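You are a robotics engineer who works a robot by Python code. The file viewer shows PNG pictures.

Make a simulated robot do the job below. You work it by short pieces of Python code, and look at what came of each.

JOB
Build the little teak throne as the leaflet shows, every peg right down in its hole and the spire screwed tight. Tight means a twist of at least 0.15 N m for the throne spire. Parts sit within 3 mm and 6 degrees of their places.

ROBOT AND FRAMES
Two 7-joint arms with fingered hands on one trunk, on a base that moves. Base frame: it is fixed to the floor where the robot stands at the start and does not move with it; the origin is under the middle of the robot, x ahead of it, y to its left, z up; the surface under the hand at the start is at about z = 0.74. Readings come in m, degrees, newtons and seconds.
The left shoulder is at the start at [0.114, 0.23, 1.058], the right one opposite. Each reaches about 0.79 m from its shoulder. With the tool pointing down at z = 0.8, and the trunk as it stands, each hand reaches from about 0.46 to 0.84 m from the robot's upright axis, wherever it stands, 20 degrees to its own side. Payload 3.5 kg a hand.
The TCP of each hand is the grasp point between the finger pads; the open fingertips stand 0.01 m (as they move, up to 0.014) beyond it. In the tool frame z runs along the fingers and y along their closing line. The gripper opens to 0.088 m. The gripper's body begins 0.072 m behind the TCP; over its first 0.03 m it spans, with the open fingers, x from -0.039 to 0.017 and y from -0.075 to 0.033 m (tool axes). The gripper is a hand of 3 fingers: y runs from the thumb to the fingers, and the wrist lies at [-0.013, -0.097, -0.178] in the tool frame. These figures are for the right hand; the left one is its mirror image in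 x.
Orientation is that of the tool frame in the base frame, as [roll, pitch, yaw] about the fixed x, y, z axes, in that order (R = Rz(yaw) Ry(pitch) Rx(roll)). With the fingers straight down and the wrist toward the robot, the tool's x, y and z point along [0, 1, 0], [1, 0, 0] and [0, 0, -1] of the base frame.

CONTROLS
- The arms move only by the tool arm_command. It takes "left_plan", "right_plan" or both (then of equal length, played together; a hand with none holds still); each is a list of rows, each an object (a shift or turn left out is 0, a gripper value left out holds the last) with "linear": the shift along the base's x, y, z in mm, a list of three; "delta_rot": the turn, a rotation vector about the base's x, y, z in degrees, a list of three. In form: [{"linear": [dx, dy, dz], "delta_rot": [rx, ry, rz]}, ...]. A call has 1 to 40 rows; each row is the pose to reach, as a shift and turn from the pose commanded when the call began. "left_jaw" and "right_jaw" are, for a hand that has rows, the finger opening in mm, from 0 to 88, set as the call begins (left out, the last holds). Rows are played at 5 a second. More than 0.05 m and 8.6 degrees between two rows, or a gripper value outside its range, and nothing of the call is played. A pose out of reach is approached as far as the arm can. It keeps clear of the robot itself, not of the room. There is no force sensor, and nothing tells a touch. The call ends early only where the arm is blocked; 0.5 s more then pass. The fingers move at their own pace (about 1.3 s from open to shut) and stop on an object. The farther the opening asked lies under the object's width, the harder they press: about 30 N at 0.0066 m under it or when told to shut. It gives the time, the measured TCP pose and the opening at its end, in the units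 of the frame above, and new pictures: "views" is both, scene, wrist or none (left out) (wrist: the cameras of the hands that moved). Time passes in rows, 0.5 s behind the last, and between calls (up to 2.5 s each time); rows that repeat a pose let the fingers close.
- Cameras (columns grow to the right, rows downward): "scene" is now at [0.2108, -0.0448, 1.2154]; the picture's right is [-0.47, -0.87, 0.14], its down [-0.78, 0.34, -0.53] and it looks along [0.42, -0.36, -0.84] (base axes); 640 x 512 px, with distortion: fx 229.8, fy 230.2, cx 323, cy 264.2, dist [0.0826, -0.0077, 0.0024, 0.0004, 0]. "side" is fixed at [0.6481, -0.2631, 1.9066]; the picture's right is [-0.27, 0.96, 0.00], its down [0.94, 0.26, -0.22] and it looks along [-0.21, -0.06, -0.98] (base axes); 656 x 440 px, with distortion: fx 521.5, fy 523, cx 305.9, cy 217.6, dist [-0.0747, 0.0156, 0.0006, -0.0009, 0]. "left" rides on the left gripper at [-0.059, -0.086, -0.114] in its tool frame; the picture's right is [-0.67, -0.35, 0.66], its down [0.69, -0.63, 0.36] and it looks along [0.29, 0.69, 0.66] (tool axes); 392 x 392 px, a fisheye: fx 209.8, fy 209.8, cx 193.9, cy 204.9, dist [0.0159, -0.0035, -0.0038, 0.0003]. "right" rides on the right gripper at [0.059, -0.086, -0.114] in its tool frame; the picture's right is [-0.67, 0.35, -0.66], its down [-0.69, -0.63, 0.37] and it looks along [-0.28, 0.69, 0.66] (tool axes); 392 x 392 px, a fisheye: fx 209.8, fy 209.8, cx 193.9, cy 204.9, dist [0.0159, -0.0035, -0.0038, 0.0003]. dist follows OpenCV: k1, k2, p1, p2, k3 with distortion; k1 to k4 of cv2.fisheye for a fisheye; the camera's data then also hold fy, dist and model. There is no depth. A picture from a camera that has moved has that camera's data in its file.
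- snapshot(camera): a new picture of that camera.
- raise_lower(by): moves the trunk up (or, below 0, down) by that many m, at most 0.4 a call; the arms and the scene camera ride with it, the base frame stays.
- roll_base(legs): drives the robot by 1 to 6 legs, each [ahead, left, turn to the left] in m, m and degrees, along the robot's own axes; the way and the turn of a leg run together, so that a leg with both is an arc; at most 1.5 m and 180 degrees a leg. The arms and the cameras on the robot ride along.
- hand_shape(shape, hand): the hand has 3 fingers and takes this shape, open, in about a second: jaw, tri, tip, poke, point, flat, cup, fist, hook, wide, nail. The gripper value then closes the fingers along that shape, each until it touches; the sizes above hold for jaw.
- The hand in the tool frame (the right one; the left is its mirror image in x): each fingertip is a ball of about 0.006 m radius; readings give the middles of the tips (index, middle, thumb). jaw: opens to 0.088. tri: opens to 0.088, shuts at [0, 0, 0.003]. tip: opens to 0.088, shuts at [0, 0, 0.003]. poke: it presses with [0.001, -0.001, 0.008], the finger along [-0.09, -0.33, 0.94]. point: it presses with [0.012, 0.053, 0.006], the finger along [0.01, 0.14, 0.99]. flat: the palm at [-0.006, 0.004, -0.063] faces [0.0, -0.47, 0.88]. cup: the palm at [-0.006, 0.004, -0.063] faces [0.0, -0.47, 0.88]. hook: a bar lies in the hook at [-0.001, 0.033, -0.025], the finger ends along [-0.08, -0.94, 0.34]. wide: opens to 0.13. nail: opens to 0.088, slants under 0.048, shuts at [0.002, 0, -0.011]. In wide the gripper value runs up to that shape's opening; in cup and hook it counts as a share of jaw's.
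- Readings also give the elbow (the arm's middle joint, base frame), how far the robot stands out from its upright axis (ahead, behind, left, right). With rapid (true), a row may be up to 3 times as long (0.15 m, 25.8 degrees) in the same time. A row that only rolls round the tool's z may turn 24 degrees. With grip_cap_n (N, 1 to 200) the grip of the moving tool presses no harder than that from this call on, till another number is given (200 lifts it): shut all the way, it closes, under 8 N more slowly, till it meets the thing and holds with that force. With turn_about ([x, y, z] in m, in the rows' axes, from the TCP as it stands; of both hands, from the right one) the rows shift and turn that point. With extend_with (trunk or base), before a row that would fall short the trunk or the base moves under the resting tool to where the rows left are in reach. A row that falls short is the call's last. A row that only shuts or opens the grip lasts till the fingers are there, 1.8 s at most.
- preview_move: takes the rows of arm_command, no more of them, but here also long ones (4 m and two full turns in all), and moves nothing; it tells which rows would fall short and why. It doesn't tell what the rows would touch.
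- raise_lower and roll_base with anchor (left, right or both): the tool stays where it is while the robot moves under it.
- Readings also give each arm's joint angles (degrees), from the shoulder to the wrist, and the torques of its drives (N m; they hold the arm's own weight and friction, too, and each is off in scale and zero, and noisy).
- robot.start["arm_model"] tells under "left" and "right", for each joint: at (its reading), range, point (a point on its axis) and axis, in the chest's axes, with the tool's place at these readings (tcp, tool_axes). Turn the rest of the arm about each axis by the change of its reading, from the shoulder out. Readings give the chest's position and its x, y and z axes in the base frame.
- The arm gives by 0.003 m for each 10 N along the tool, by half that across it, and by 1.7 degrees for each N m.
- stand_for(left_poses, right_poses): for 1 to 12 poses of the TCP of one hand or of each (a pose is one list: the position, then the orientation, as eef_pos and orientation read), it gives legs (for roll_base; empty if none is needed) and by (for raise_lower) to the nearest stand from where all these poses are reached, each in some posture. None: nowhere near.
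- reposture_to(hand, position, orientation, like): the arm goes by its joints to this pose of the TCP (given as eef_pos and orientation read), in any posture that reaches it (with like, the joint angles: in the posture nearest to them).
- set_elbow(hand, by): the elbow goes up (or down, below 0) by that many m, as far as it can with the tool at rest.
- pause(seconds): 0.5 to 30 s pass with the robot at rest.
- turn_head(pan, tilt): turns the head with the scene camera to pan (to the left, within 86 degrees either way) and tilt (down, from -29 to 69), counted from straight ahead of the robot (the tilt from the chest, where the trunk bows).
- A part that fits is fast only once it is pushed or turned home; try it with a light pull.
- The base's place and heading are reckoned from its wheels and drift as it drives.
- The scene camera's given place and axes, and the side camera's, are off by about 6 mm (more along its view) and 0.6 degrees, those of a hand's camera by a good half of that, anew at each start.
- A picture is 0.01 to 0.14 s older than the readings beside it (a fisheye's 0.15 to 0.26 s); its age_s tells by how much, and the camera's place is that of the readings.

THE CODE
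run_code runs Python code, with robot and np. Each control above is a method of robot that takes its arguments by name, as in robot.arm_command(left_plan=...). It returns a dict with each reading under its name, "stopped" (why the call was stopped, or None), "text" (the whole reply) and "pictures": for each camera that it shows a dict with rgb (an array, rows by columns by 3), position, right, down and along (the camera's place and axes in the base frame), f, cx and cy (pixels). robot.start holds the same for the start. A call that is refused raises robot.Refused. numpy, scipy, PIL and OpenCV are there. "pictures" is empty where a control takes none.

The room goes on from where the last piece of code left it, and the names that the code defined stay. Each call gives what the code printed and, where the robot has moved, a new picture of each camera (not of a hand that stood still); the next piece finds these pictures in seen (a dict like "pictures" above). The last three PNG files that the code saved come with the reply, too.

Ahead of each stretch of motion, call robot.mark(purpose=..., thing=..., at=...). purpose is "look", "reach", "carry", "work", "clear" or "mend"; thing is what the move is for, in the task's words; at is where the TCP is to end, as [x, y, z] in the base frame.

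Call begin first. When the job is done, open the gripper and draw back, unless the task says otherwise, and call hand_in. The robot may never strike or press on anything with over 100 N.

Request:
begin()

```text
The code runs in /workdir/runs/start0.
time: 0.0
left_eef_pos: [0.5388, -0.0781, 1.1649]
left_orientation: [-180.0, 0.0, 90.0]
left_gripper_width: 0.0876
left_shape: jaw
left_fingertips: [[-0.005, 0.0489, 0.0011], [0.009, 0.0498, 0.0034], [-0.0001, -0.0496, 0.0008]]
left_joint angles: [144.4, 29.5, -75.8, 66.5, 128.8, -116.1, 107.2]
left_joint torques: [12.58, 5.22, 4.07, -2.04, -0.24, -0.02, 0.01]
left_elbow: [0.3456, 0.1893, 1.2487]
right_eef_pos: [0.3836, -0.4089, 1.0846]
right_orientation: [180.0, 0.0, 90.0]
right_gripper_width: 0.0873
right_shape: jaw
right_fingertips: [[0.0054, 0.0498, 0.0016], [-0.0086, 0.0502, 0.0021], [-0.0002, -0.0501, 0.001]]
right_joint angles: [71.7, 146.9, -39.7, 121.2, 148.4, -68.3, 29.7]
right_joint torques: [0.77, 4.8, 4.31, -3.88, -0.14, 0.38, -0.02]
right_elbow: [0.003, -0.4454, 1.2197]
trunk travel left (down, up): [-0.125, 0.33]
robot x, y, heading: [0.0011, 0.001, -0.2]
stands out: [0.602, 0.238, 0.291, 0.518]
chest position: [0.0586, -0.0006, 1.0392]
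chest axes: [[0.9587, 0.0005, -0.2845], [0.0, 1.0, 0.0016], [0.2845, -0.0016, 0.9587]]
head pan, tilt: [-29.4, 43.1]
at 0 s; pictures: scene, right, left, side
```

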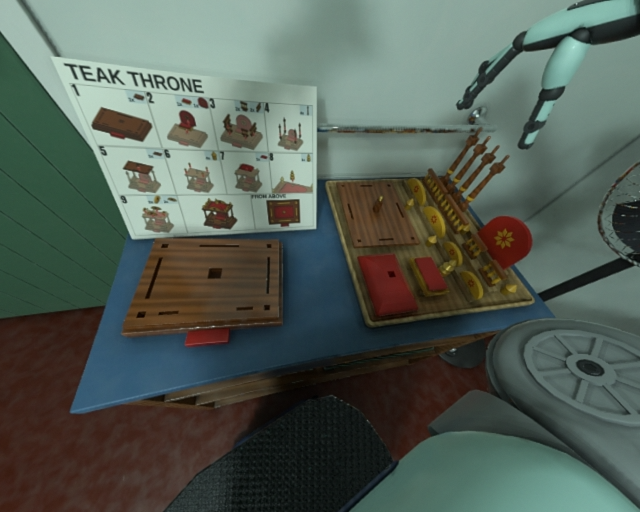

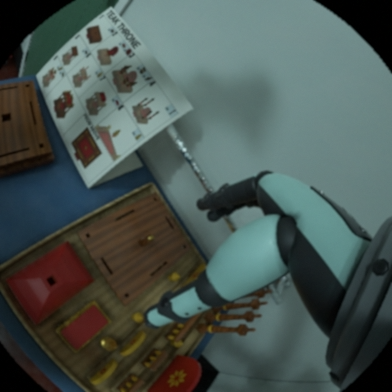

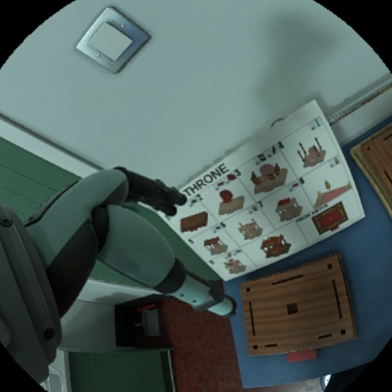

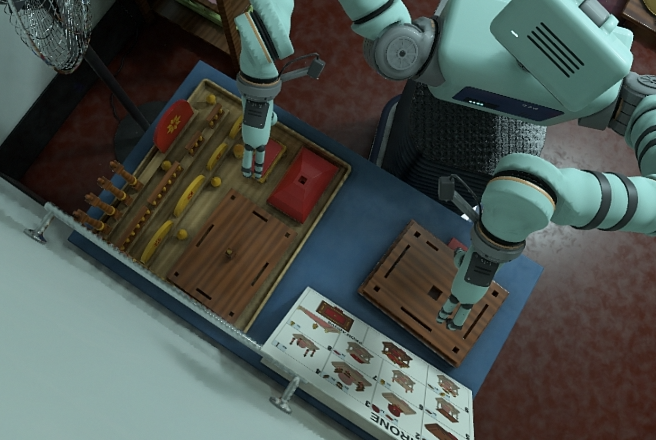

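```python
import cv2, os, json
from PIL import Image
print(os.getcwd(), os.listdir('.'))
print(robot.start.keys())
P=robot.start['pictures']
for k,v in P.items():
    print(k,{a:(b if a!='rgb' else b.shape) for a,b in v.items()})
def crop(img,x0,y0,x1,y1,s,name):
    c=img[y0:y1,x0:x1]
    c=cv2.resize(c,None,fx=s,fy=s,interpolation=cv2.INTER_CUBIC)
    Image.fromarray(c).save(name)
crop(P['scene']['rgb'],50,50,330,250,5,'a.png')
crop(P['scene']['rgb'],315,120,555,340,5,'b.png')
crop(P['side']['rgb'],60,50,380,350,4,'c.png')
print(robot.start['arm_model'])
```

```text
/workdir/runs/start0 ['now.json', '.link', '.new', '.mark', '.shown', 'printed.txt', 'pics']
dict_keys(['stopped', 'text', 'time', 'left_eef_pos', 'left_orientation', 'left_gripper_width', 'left_shape', 'left_fingertips', 'left_joint angles', 'left_joint torques', 'left_elbow', 'right_eef_pos', 'right_orientation', 'right_gripper_width', 'right_shape', 'right_fingertips', 'right_joint angles', 'right_joint torques', 'right_elbow', 'trunk travel left (down, up)', 'robot x, y, heading', 'stands out', 'chest position', 'chest axes', 'head pan, tilt', 'pictures', 'arm_model'])
scene {'position': array([ 0.2108, -0.0448,  1.2154]), 'right': array([-0.4713, -0.871 ,  0.1384]), 'down': array([-0.7779,  0.3366, -0.5307]), 'along': array([ 0.4157, -0.3578, -0.8362]), 'f': 229.8, 'cx': 323.0, 'cy': 264.2, 'fy': 230.2, 'dist': array([ 0.0826, -0.0077,  0.0024,  0.0004,  0.    ]), 'model': 'radial', 'age_s': 0.033, 'rgb': (512, 640, 3)}
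right {'position': array([ 0.2972, -0.3502,  1.1992]), 'right': array([ 0.3481, -0.6705,  0.6551]), 'down': array([-0.6304, -0.6847, -0.3658]), 'along': array([ 0.6939, -0.2857, -0.6611]), 'f': 209.8, 'cx': 193.9, 'cy': 204.9, 'fy': 209.8, 'dist': array([ 0.0159, -0.0035, -0.0038,  0.0003]), 'model': 'fisheye', 'age_s': 0.232, 'rgb': (392, 392, 3)}
left {'position': array([ 0.4535, -0.1361,  1.2798]), 'right': array([-0.3483, -0.6696, -0.656 ]), 'down': array([-0.6299,  0.6854, -0.3652]), 'along': array([ 0.6942,  0.286 , -0.6606]), 'f': 209.8, 'cx': 193.9, 'cy': 204.9, 'fy': 209.8, 'dist': array([ 0.0159, -0.0035, -0.0038,  0.0003]), 'model': 'fisheye', 'age_s': 0.201, 'rgb': (392, 392, 3)}
side {'position': array([ 0.6481, -0.2631,  1.9066]), 'right': array([-0.269 ,  0.9631,  0.    ]), 'down': array([ 0.9405,  0.2627, -0.2154]), 'along': array([-0.2074, -0.0579, -0.9765]), 'f': 521.5, 'cx': 305.9, 'cy': 217.6, 'fy': 523.0, 'dist': array([-0.0747,  0.0156,  0.0006, -0.0009,  0.    ]), 'model': 'radial', 'age_s': 0.045, 'rgb': (440, 656, 3)}
{'left': {'at': [144.41, 29.48, -75.81, 66.54, 128.75, -116.13, 107.22], 'range': [[-66.0, 170.0], [-23.0, 147.0], [-147.0, 147.0], [2.0, 144.0], [-164.0, 164.0], [-164.0, 164.0], [-172.0, 172.0]], 'point': [[0.0365, 0.1747, 0.0002], [0.048, 0.2315, 0.0347], [0.0991, 0.2287, 0.1091], [0.2161, 0.1935, 0.2833], [0.2459, 0.1195, 0.3364], [0.2755, -0.0606, 0.4034], [0.3198, -0.0607, 0.3708]], 'axis': [[0.0005, -0.9558, -0.294], [-0.8151, -0.1707, 0.5536], [-0.566, 0.0304, -0.8239], [0.8206, -0.0759, -0.5665], [-0.1522, 0.9264, -0.3445], [-0.8929, 0.2553, -0.3708], [-0.8057, 0.0015, 0.5923]], 'slides': [False, False, False, False, False, False, False], 'tcp': [0.4193, -0.0737, 0.2609], 'tool_axes': [[0.0, 1.0, -0.0026], [0.9579, 0.0008,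 0.287], [0.287, -0.0025, -0.9579]]}, 'right': {'at': [71.74, 146.95, -39.71, 121.24, 148.35, -68.3, 29.74], 'range': [[-66.0, 170.0], [-23.0, 147.0], [-147.0, 147.0], [2.0, 144.0], [-164.0, 164.0], [-164.0, 164.0], [-172.0, 172.0]], 'point': [[0.0363, -0.1713, 0.0008], [0.0551, -0.2347, 0.014], [0.0001, -0.2956, 0.0517], [-0.1079, -0.444, 0.1592], [-0.0283, -0.4491, 0.2126], [0.1503, -0.4176, 0.2825], [0.1947, -0.4177, 0.25]], 'axis': [[-0.0014, -0.9549, 0.297], [-0.3106, -0.2819, -0.9078], [-0.609, -0.6742, 0.4177], [-0.363, 0.7052, 0.609], [0.9188, 0.1622, 0.3598], [0.6568, -0.7523, 0.0522], [0.8061, -0.0021, -0.5918]], 'slides': [False, False, False, False, False, False, False], 'tcp': [0.2943, -0.4054, 0.14], 'tool_axes': [[0.0009, 1.0, -0.0024], [0.9577, -0.0001, 0.2877], [0.2877, -0.0026, -0.9577]]}}
at 0 s; pictures: a.png, b.png, c.png
```

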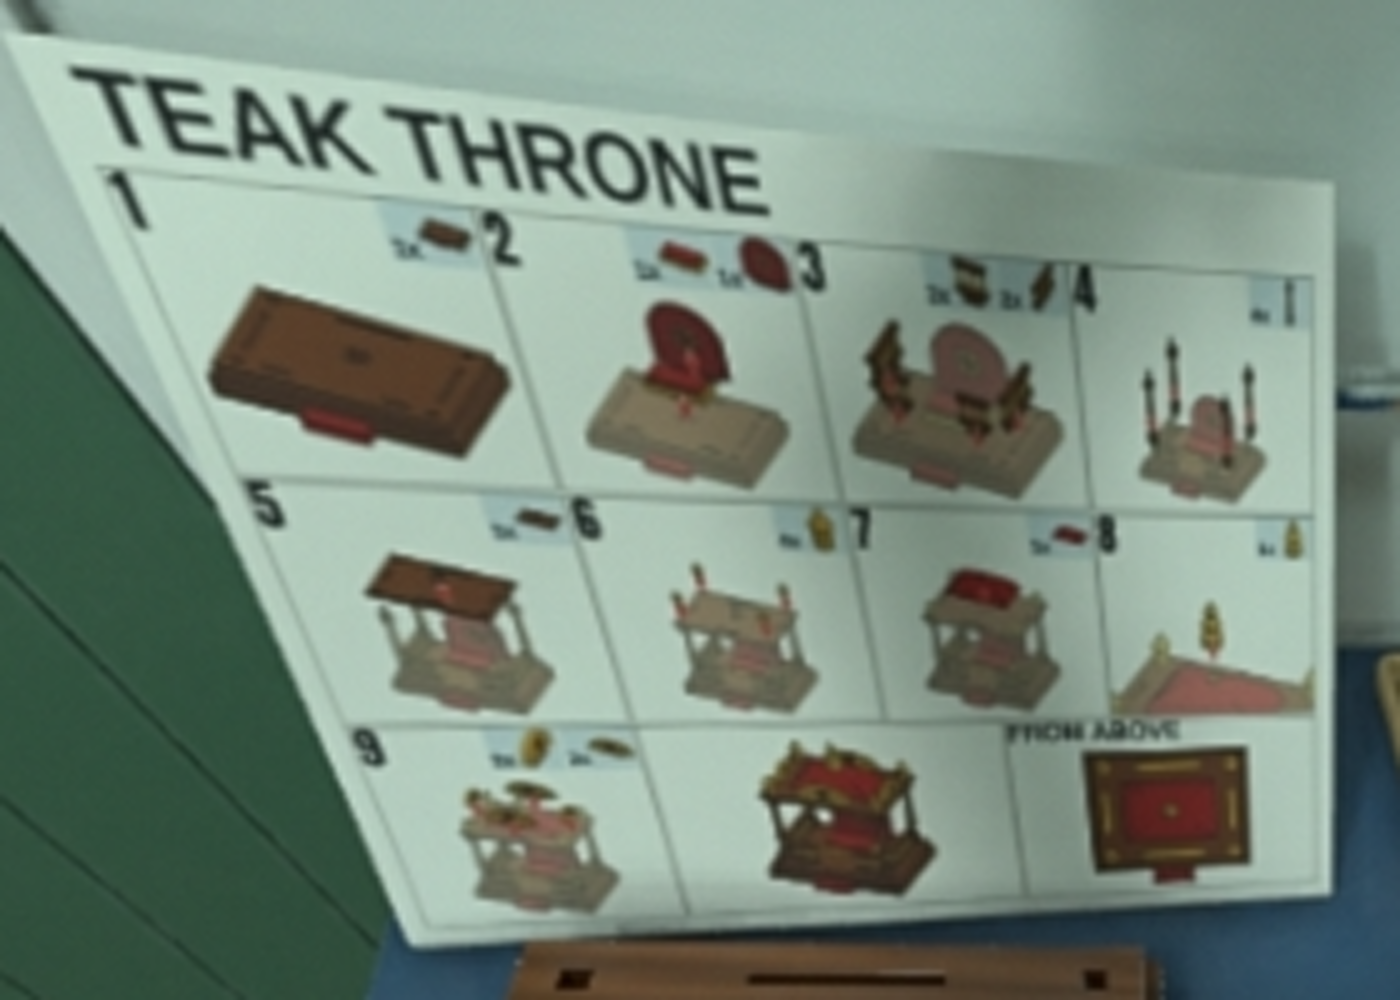

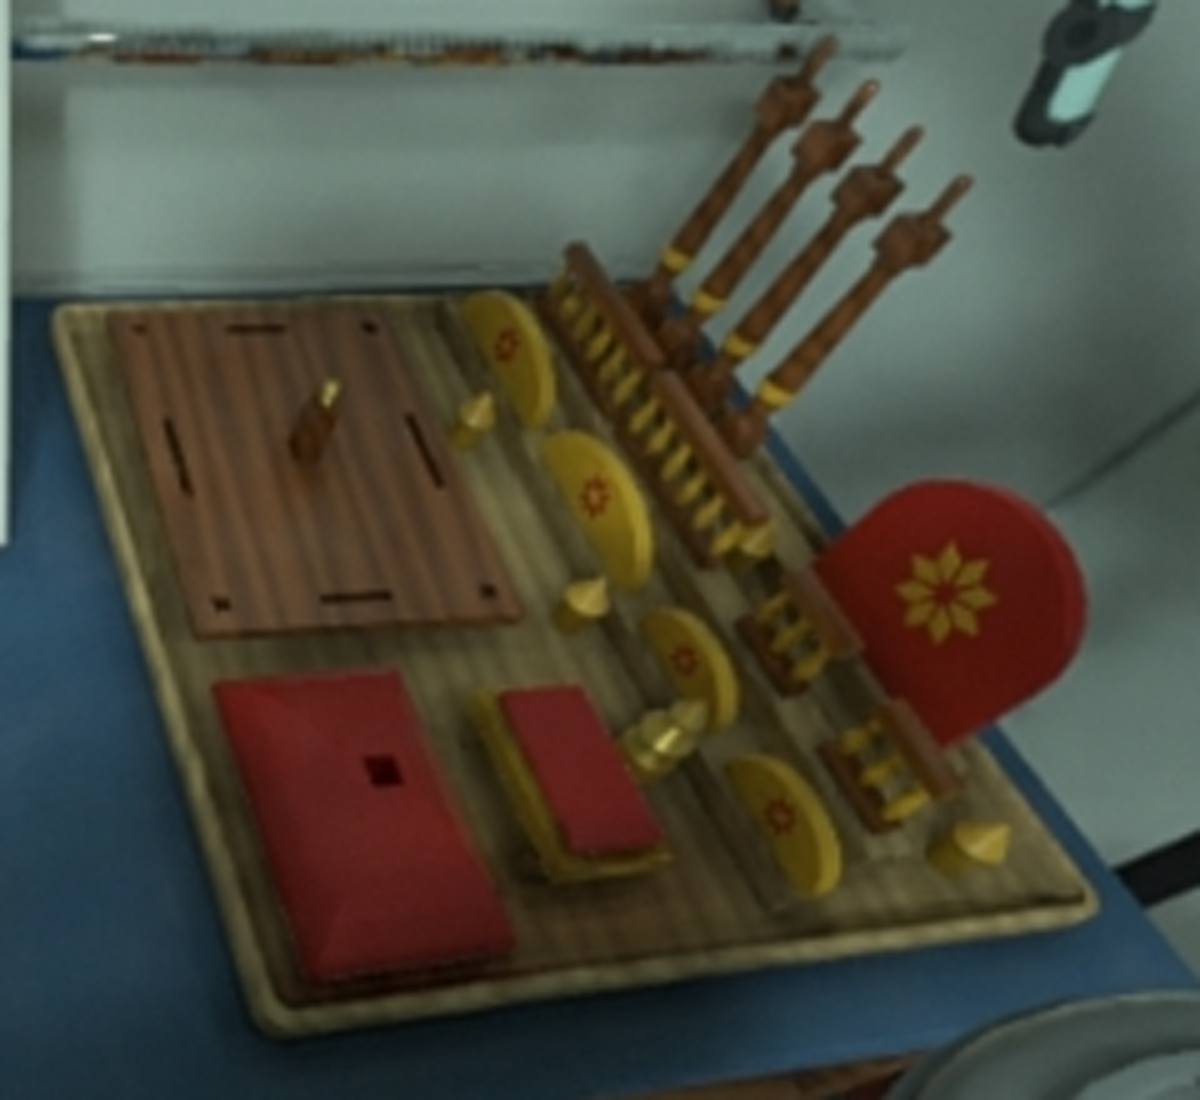

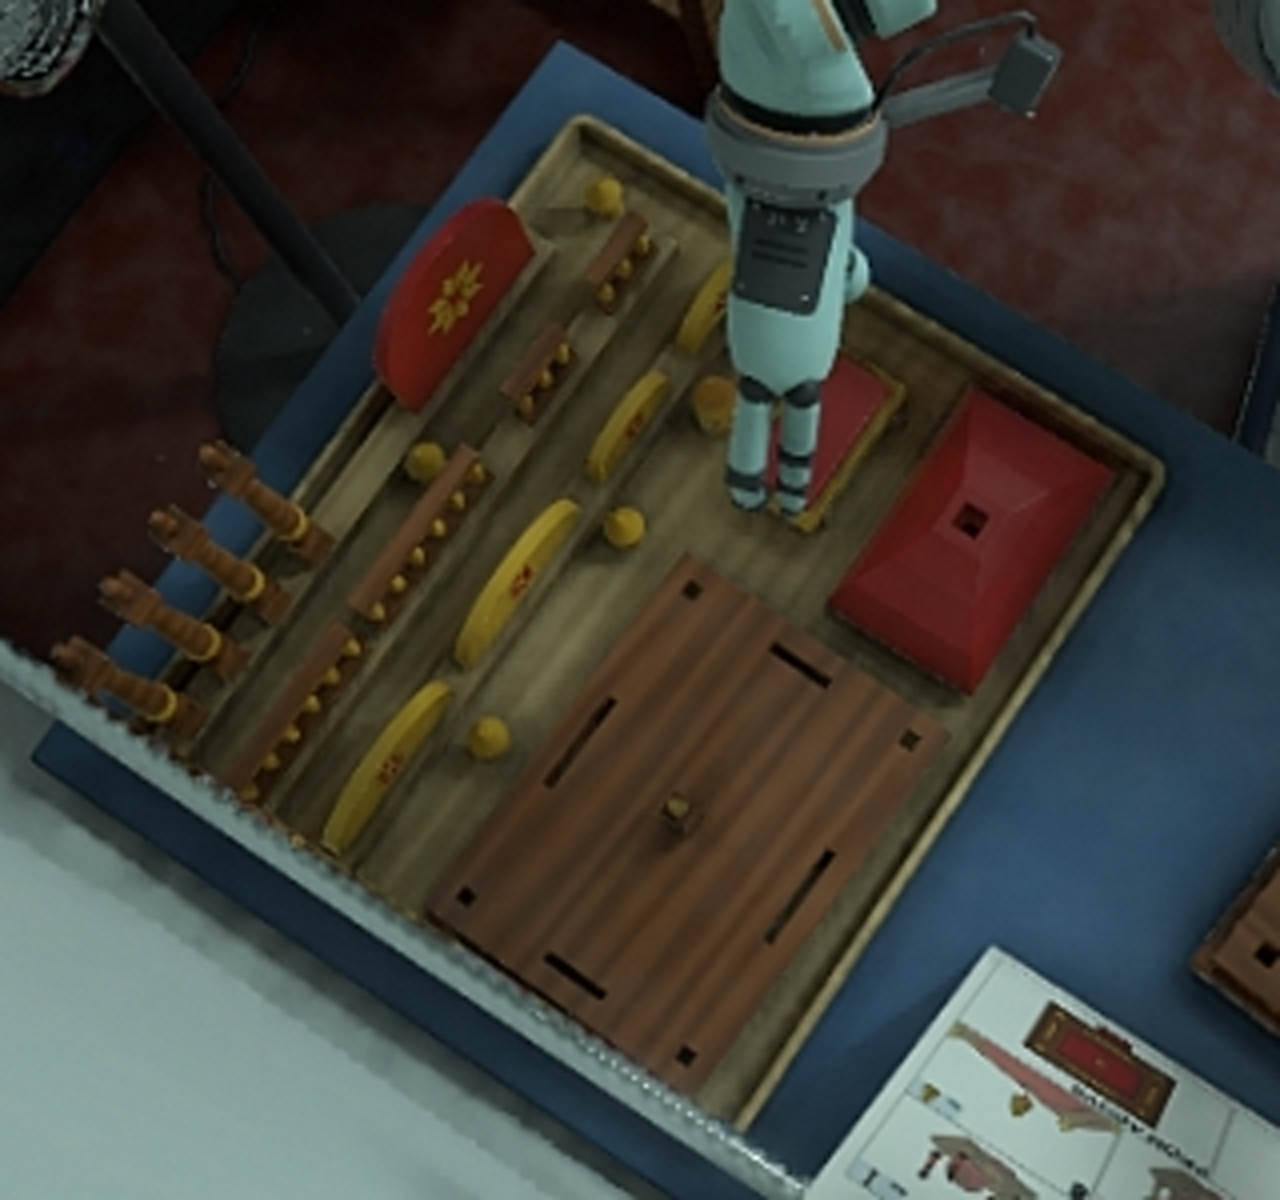

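```python
import time
from scipy.spatial.transform import Rotation as Rot
from scipy.optimize import least_squares
np.set_printoptions(precision=4,suppress=True,linewidth=160)
class Cam:
    def __init__(s,p):
        s.p=np.array(p['position'],float)
        R=np.array([p['right'],p['down'],p['along']],float).T
        u,_,vt=np.linalg.svd(R); s.R=u@vt
        s.K=np.array([[p['f'],0,p['cx']],[0,p['fy'],p['cy']],[0,0,1.]])
        s.d=np.array(p['dist'],float); s.fish=p['model']=='fisheye'; s.img=p['rgb']
    def copy(s):
        import copy; return copy.copy(s)
    def proj(s,X):
        X=np.atleast_2d(np.array(X,float)); c=(X-s.p)@s.R
        if s.fish:
            r=np.hypot(c[:,0],c[:,1])+1e-12; th=np.arctan2(r,c[:,2]); k=s.d
            td=th*(1+k[0]*th**2+k[1]*th**4+k[2]*th**6+k[3]*th**8)
            x=c[:,0]/r*td; y=c[:,1]/r*td
        else:
            a=c[:,0]/c[:,2]; b=c[:,1]/c[:,2]; r2=a*a+b*b; k1,k2,p1,p2,k3=s.d
            q=1+k1*r2+k2*r2**2+k3*r2**3
            x=a*q+2*p1*a*b+p2*(r2+2*a*a); y=b*q+p1*(r2+2*b*b)+2*p2*a*b
        return np.c_[s.K[0,0]*x+s.K[0,2], s.K[1,1]*y+s.K[1,2]]
    def ray(s,uv):
        uv=np.atleast_2d(np.array(uv,float))
        x=(uv[:,0]-s.K[0,2])/s.K[0,0]; y=(uv[:,1]-s.K[1,2])/s.K[1,1]
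        if s.fish:
            td=np.hypot(x,y)+1e-12; th=td.copy(); k=s.d
            for i in range(20): th=td/(1+k[0]*th**2+k[1]*th**4+k[2]*th**6+k[3]*th**8)
            d=np.c_[np.sin(th)*x/td,np.sin(th)*y/td,np.cos(th)]
        else:
            a=x.copy();b=y.copy();k1,k2,p1,p2,k3=s.d
            for i in range(50):
                r2=a*a+b*b;q=1+k1*r2+k2*r2**2+k3*r2**3
                a,b=(x-2*p1*a*b-p2*(r2+2*a*a))/q,(y-p1*(r2+2*b*b)-2*p2*a*b)/q
            d=np.c_[a,b,np.ones_like(a)]; d/=np.linalg.norm(d,axis=1)[:,None]
        return d@s.R.T
    def onz(s,uv,z):
        d=s.ray(uv); t=(z-s.p[2])/d[:,2]; return s.p+d*t[:,None]
def tri(obs):
    A=np.zeros((3,3));b=np.zeros(3)
    for c,uv in obs:
        d=c.ray(uv)[0];M=np.eye(3)-np.outer(d,d);A+=M;b+=M@c.p
    X=np.linalg.solve(A,b)
    return X,[np.round(c.proj(X)[0]-uv,1) for c,uv in obs]
def snap(name,n=1):
    ims=[]
    for i in range(n):
        r=robot.snapshot(camera=name); p=r['pictures'][name]; ims.append(p['rgb'].astype(np.float32))
    c=Cam(p); c.img=np.mean(ims,0); c.sd=np.std(ims,0).mean(); c.r=r
    return c
r=robot.snapshot(camera='scene'); print(r['text'])
S0=snap('scene',6); T0=snap('side',6); R0=snap('right',6); L0=snap('left',6)
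print(S0.sd,T0.sd,R0.sd,L0.sd, L0.r.get('time'))
```

```text
taken
0.6802559 0.66247916 4.4982805 4.178977 None
at 0 s; pictures: none, as the robot has not moved
```

```python
def view(img,x0,y0,x1,y1,s,name,gam=0.7,grid=10,pts=None,lines=None,gain=1.0,interp=cv2.INTER_CUBIC):
    img=np.asarray(img,np.float32)
    W=int((x1-x0)*s);H=int((y1-y0)*s)
    M=np.array([[1/s,0,x0],[0,1/s,y0]],np.float64)
    c=cv2.warpAffine(img,M,(W,H),flags=interp|cv2.WARP_INVERSE_MAP)
    c=(255*np.clip(c*gain/255,0,1)**gam).astype(np.uint8).copy()
    if grid:
        for x in range(int(np.ceil(x0/grid))*grid,int(x1),grid):
            X=int(round((x-x0)*s)); cv2.line(c,(X,0),(X,8),(255,255,0),1); cv2.putText(c,str(x),(X-12,20),0,0.4,(255,255,0),1)
            for y in range(int(np.ceil(y0/grid))*grid,int(y1),grid):
                cv2.circle(c,(X,int(round((y-y0)*s))),1,(0,255,255),-1)
        for y in range(int(np.ceil(y0/grid))*grid,int(y1),grid):
            Y=int(round((y-y0)*s)); cv2.line(c,(0,Y),(8,Y),(255,255,0),1); cv2.putText(c,str(y),(10,Y+4),0,0.4,(255,255,0),1)
    if lines is not None:
        for l in lines:
            col=(0,255,0)
            if isinstance(l,tuple): l,col=l
            q=((np.array(l)-[x0,y0])*s*16).round().astype(np.int32)
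            cv2.polylines(c,[q],False,col,1,cv2.LINE_AA,4)
    if pts is not None:
        for p in pts:
            q=((np.array(p)-[x0,y0])*s).round().astype(int)
            cv2.drawMarker(c,(int(q[0]),int(q[1])),(255,0,255),cv2.MARKER_CROSS,9,1)
    if name: Image.fromarray(c).save(name)
    return c
view(S0.img,110,225,300,355,7,'a.png')
view(T0.img,345,205,525,380,7,'b.png')
view(L0.img,225,235,375,380,7,'c.png')
```

```text
at 0 s; pictures: a.png, b.png, c.png
```

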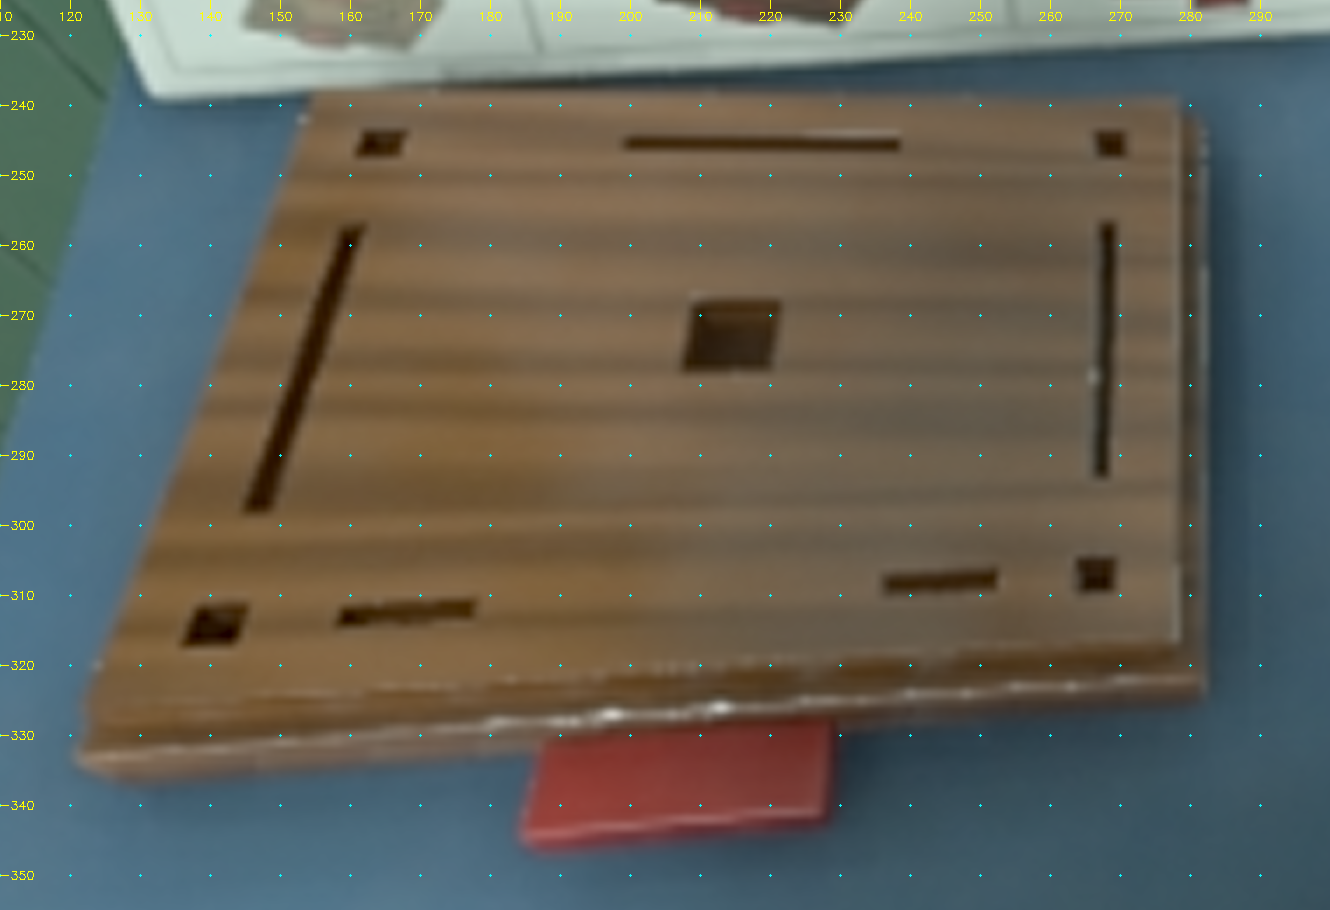

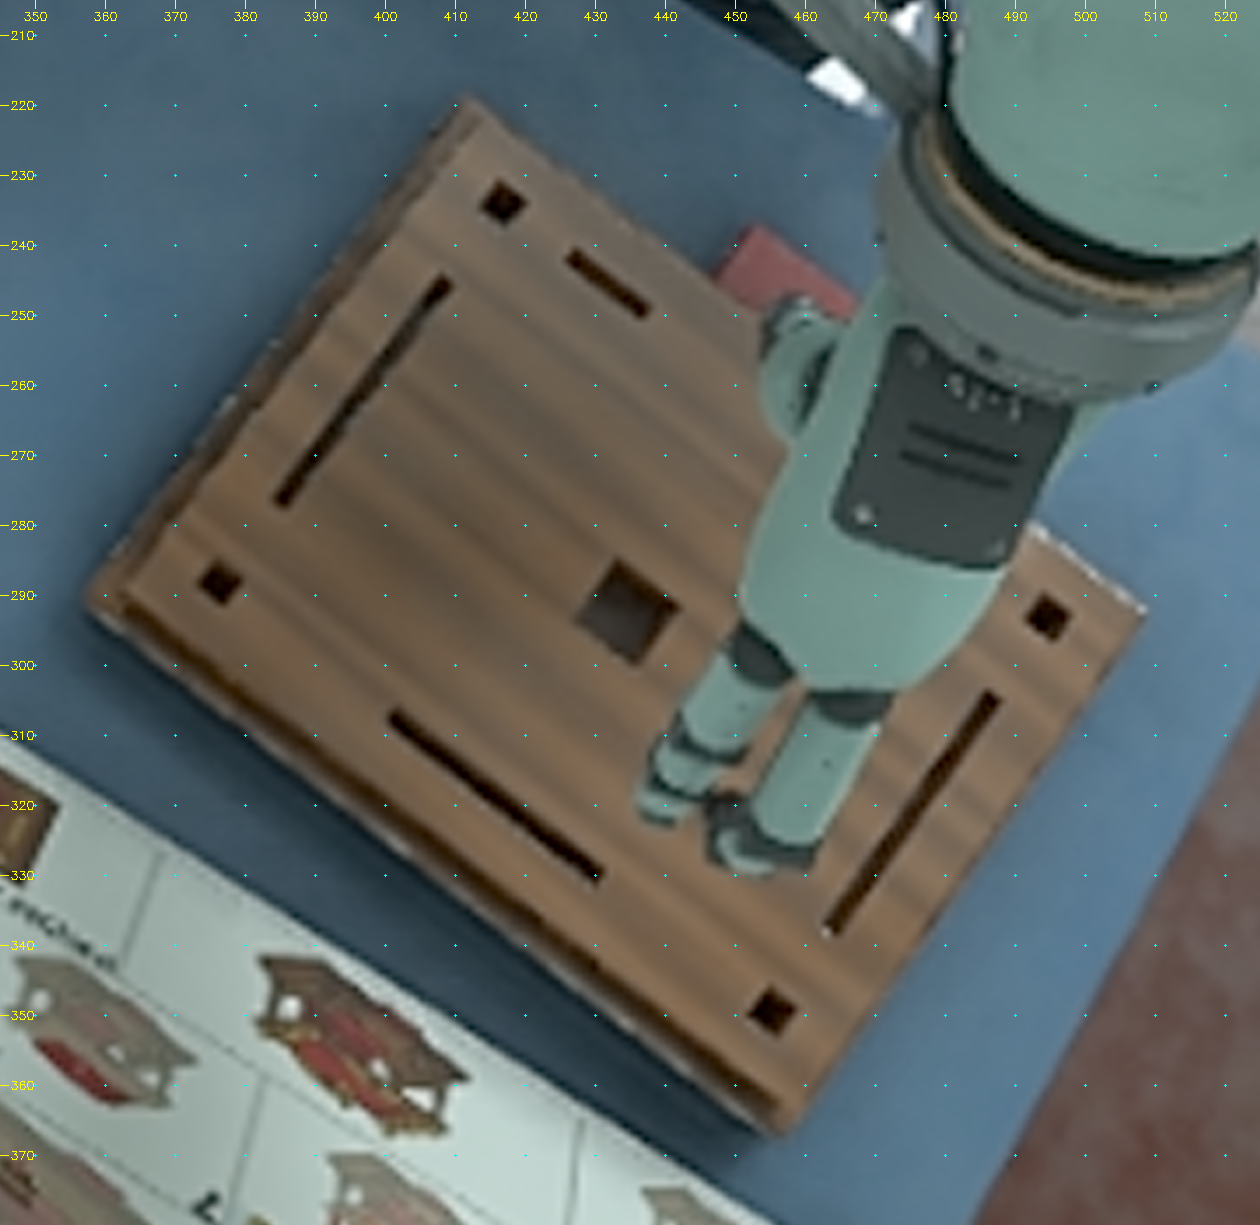

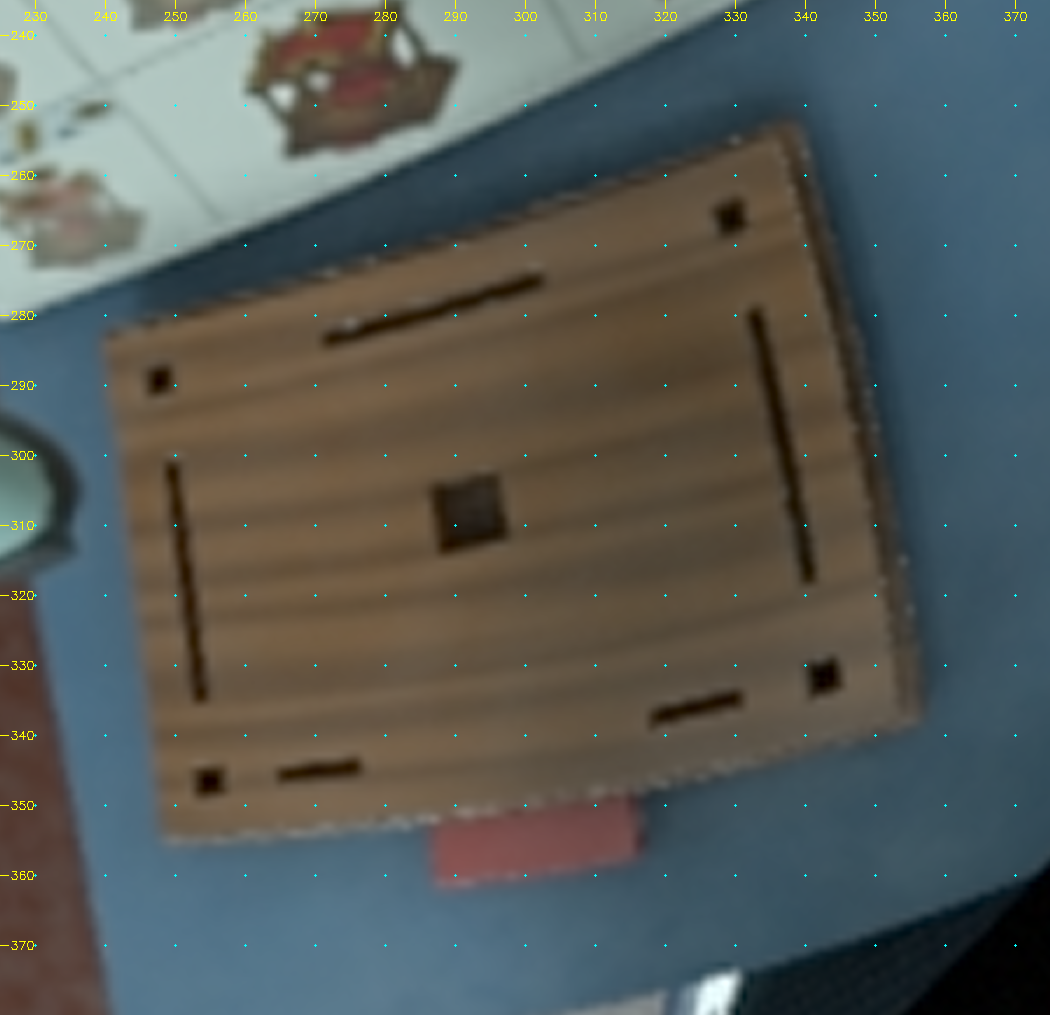

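```python
view(S0.img,320,120,480,260,8,'a.png',gam=0.6)
view(S0.img,345,205,545,335,7,'b.png',gam=0.6)
R0=snap('right',20); L0=snap('left',20)
view(R0.img,0,180,280,392,5,'c.png',gam=0.6)
```

```text
at 0 s; pictures: a.png, b.png, c.png
```

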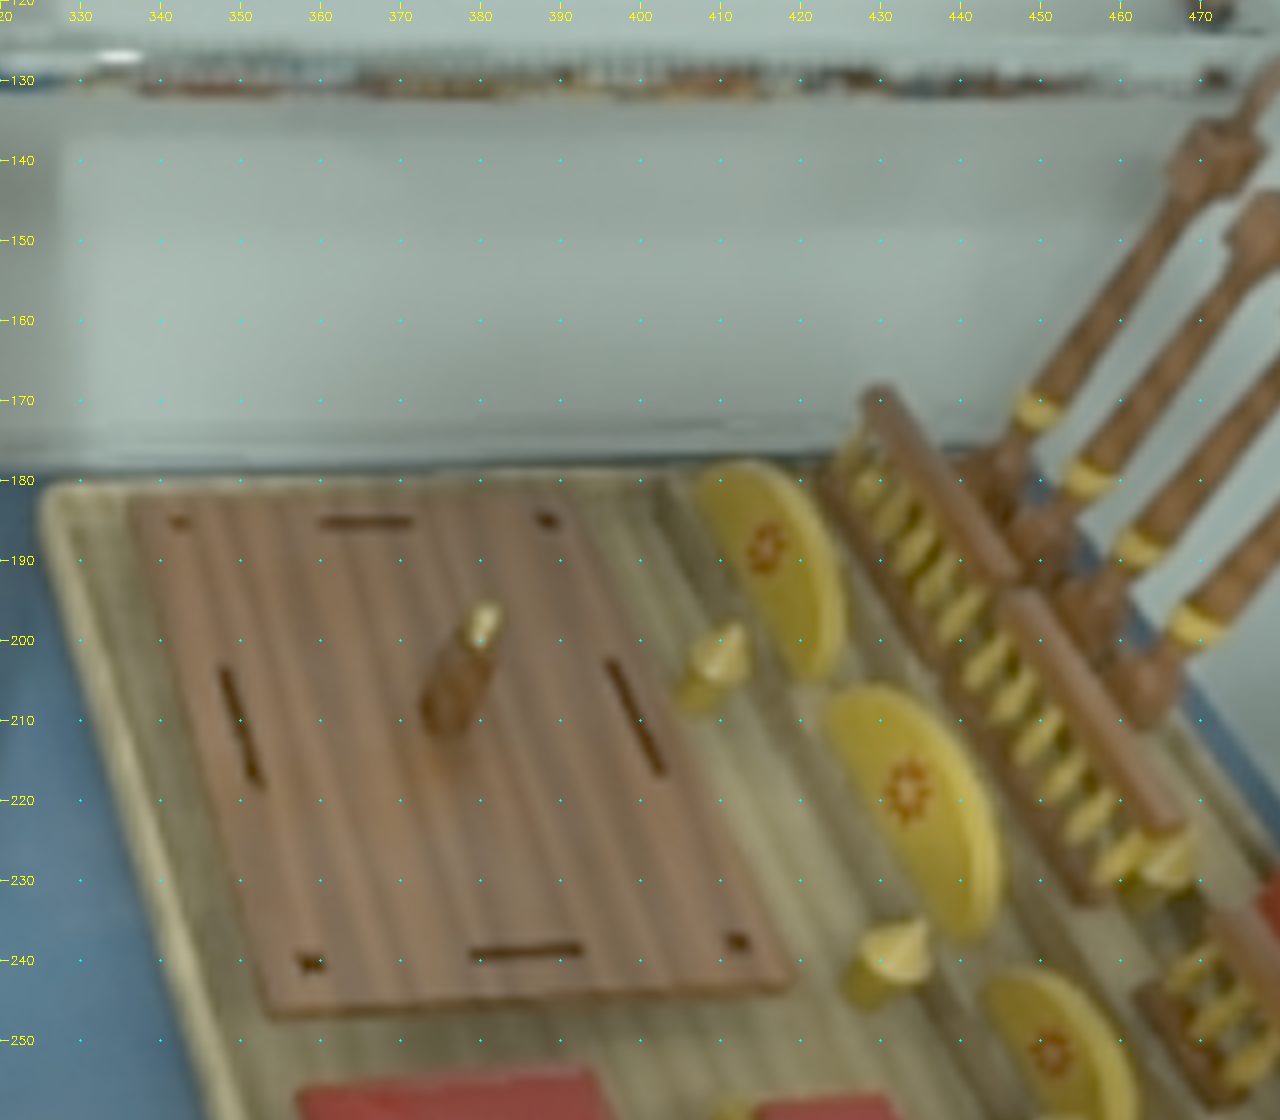

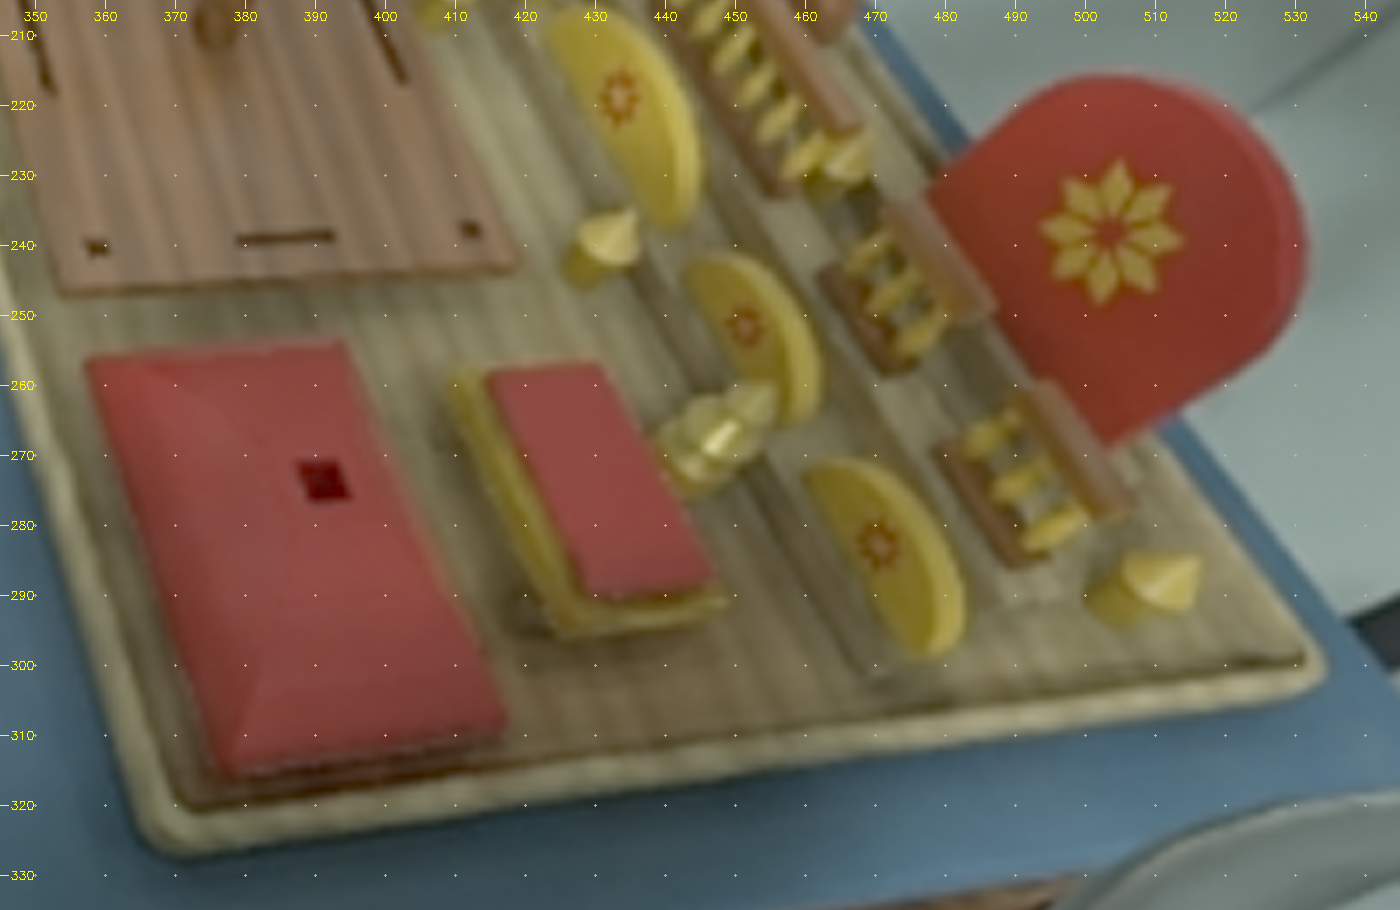

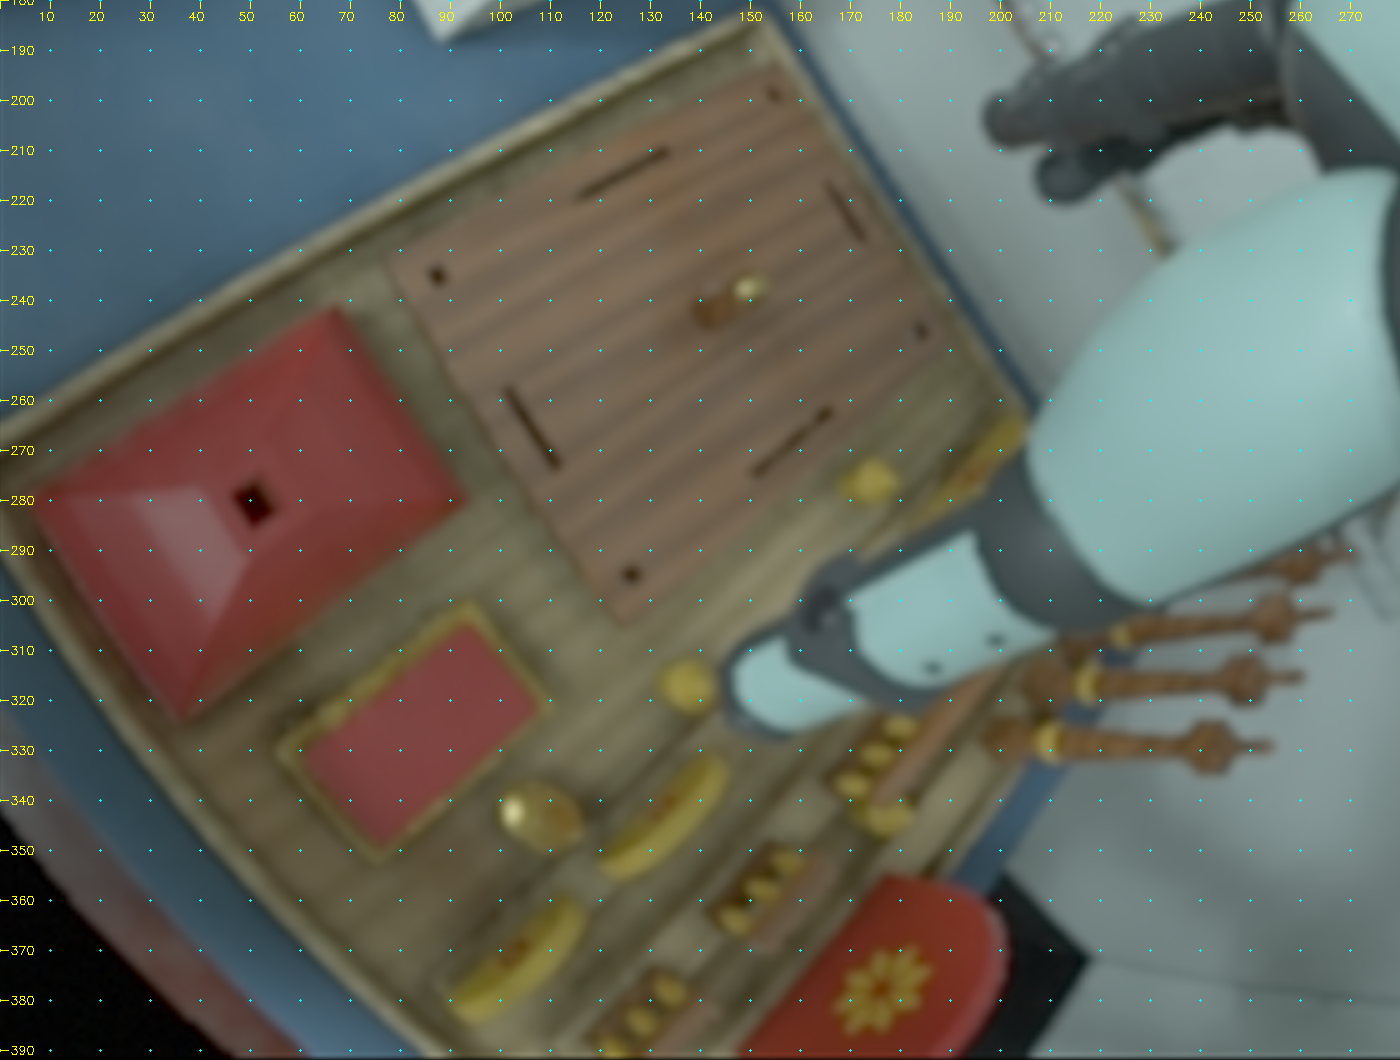

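```python
view(T0.img,60,160,240,330,7,'a.png',gam=0.6)
view(T0.img,140,70,360,240,6,'b.png',gam=0.6)
# rectify leaflet
cs=np.array([[51.3,56.7],[316.8,86.6],[316.6,228.6],[131.6,239.2]])
d=S0.ray(cs); 
def f(t):
    X=S0.p+d*np.r_[t][:,None]; 
    return np.r_[(X[0]+X[2]-X[1]-X[3]), X[3,2]-0.745]
s=least_squares(f,[.5,.5,.6,.6]); X=S0.p+d*s.x[:,None]; print(X, np.linalg.norm(X[1]-X[0]),np.linalg.norm(X[3]-X[0]))
LEAF=X
u,v=np.meshgrid(np.linspace(0,1,1600),np.linspace(0,1,1150))
Pp=X[0]+u[...,None]*(X[1]-X[0])+v[...,None]*(X[3]-X[0])
m=S0.proj(Pp.reshape(-1,3)).reshape(*u.shape,2).astype(np.float32)
im=cv2.remap(S0.img,m[...,0],m[...,1],cv2.INTER_LANCZOS4)
Image.fromarray(np.clip(im*1.2,0,255).astype(np.uint8)).save('c.png')
```

```text
[[ 0.8167  0.0695  0.9986]
 [ 0.695  -0.3264  1.0011]
 [ 0.5497 -0.2828  0.7474]
 [ 0.6714  0.1131  0.745 ]] 0.41418059447608024 0.29554479113421694
at 0 s; pictures: a.png, b.png, c.png
```

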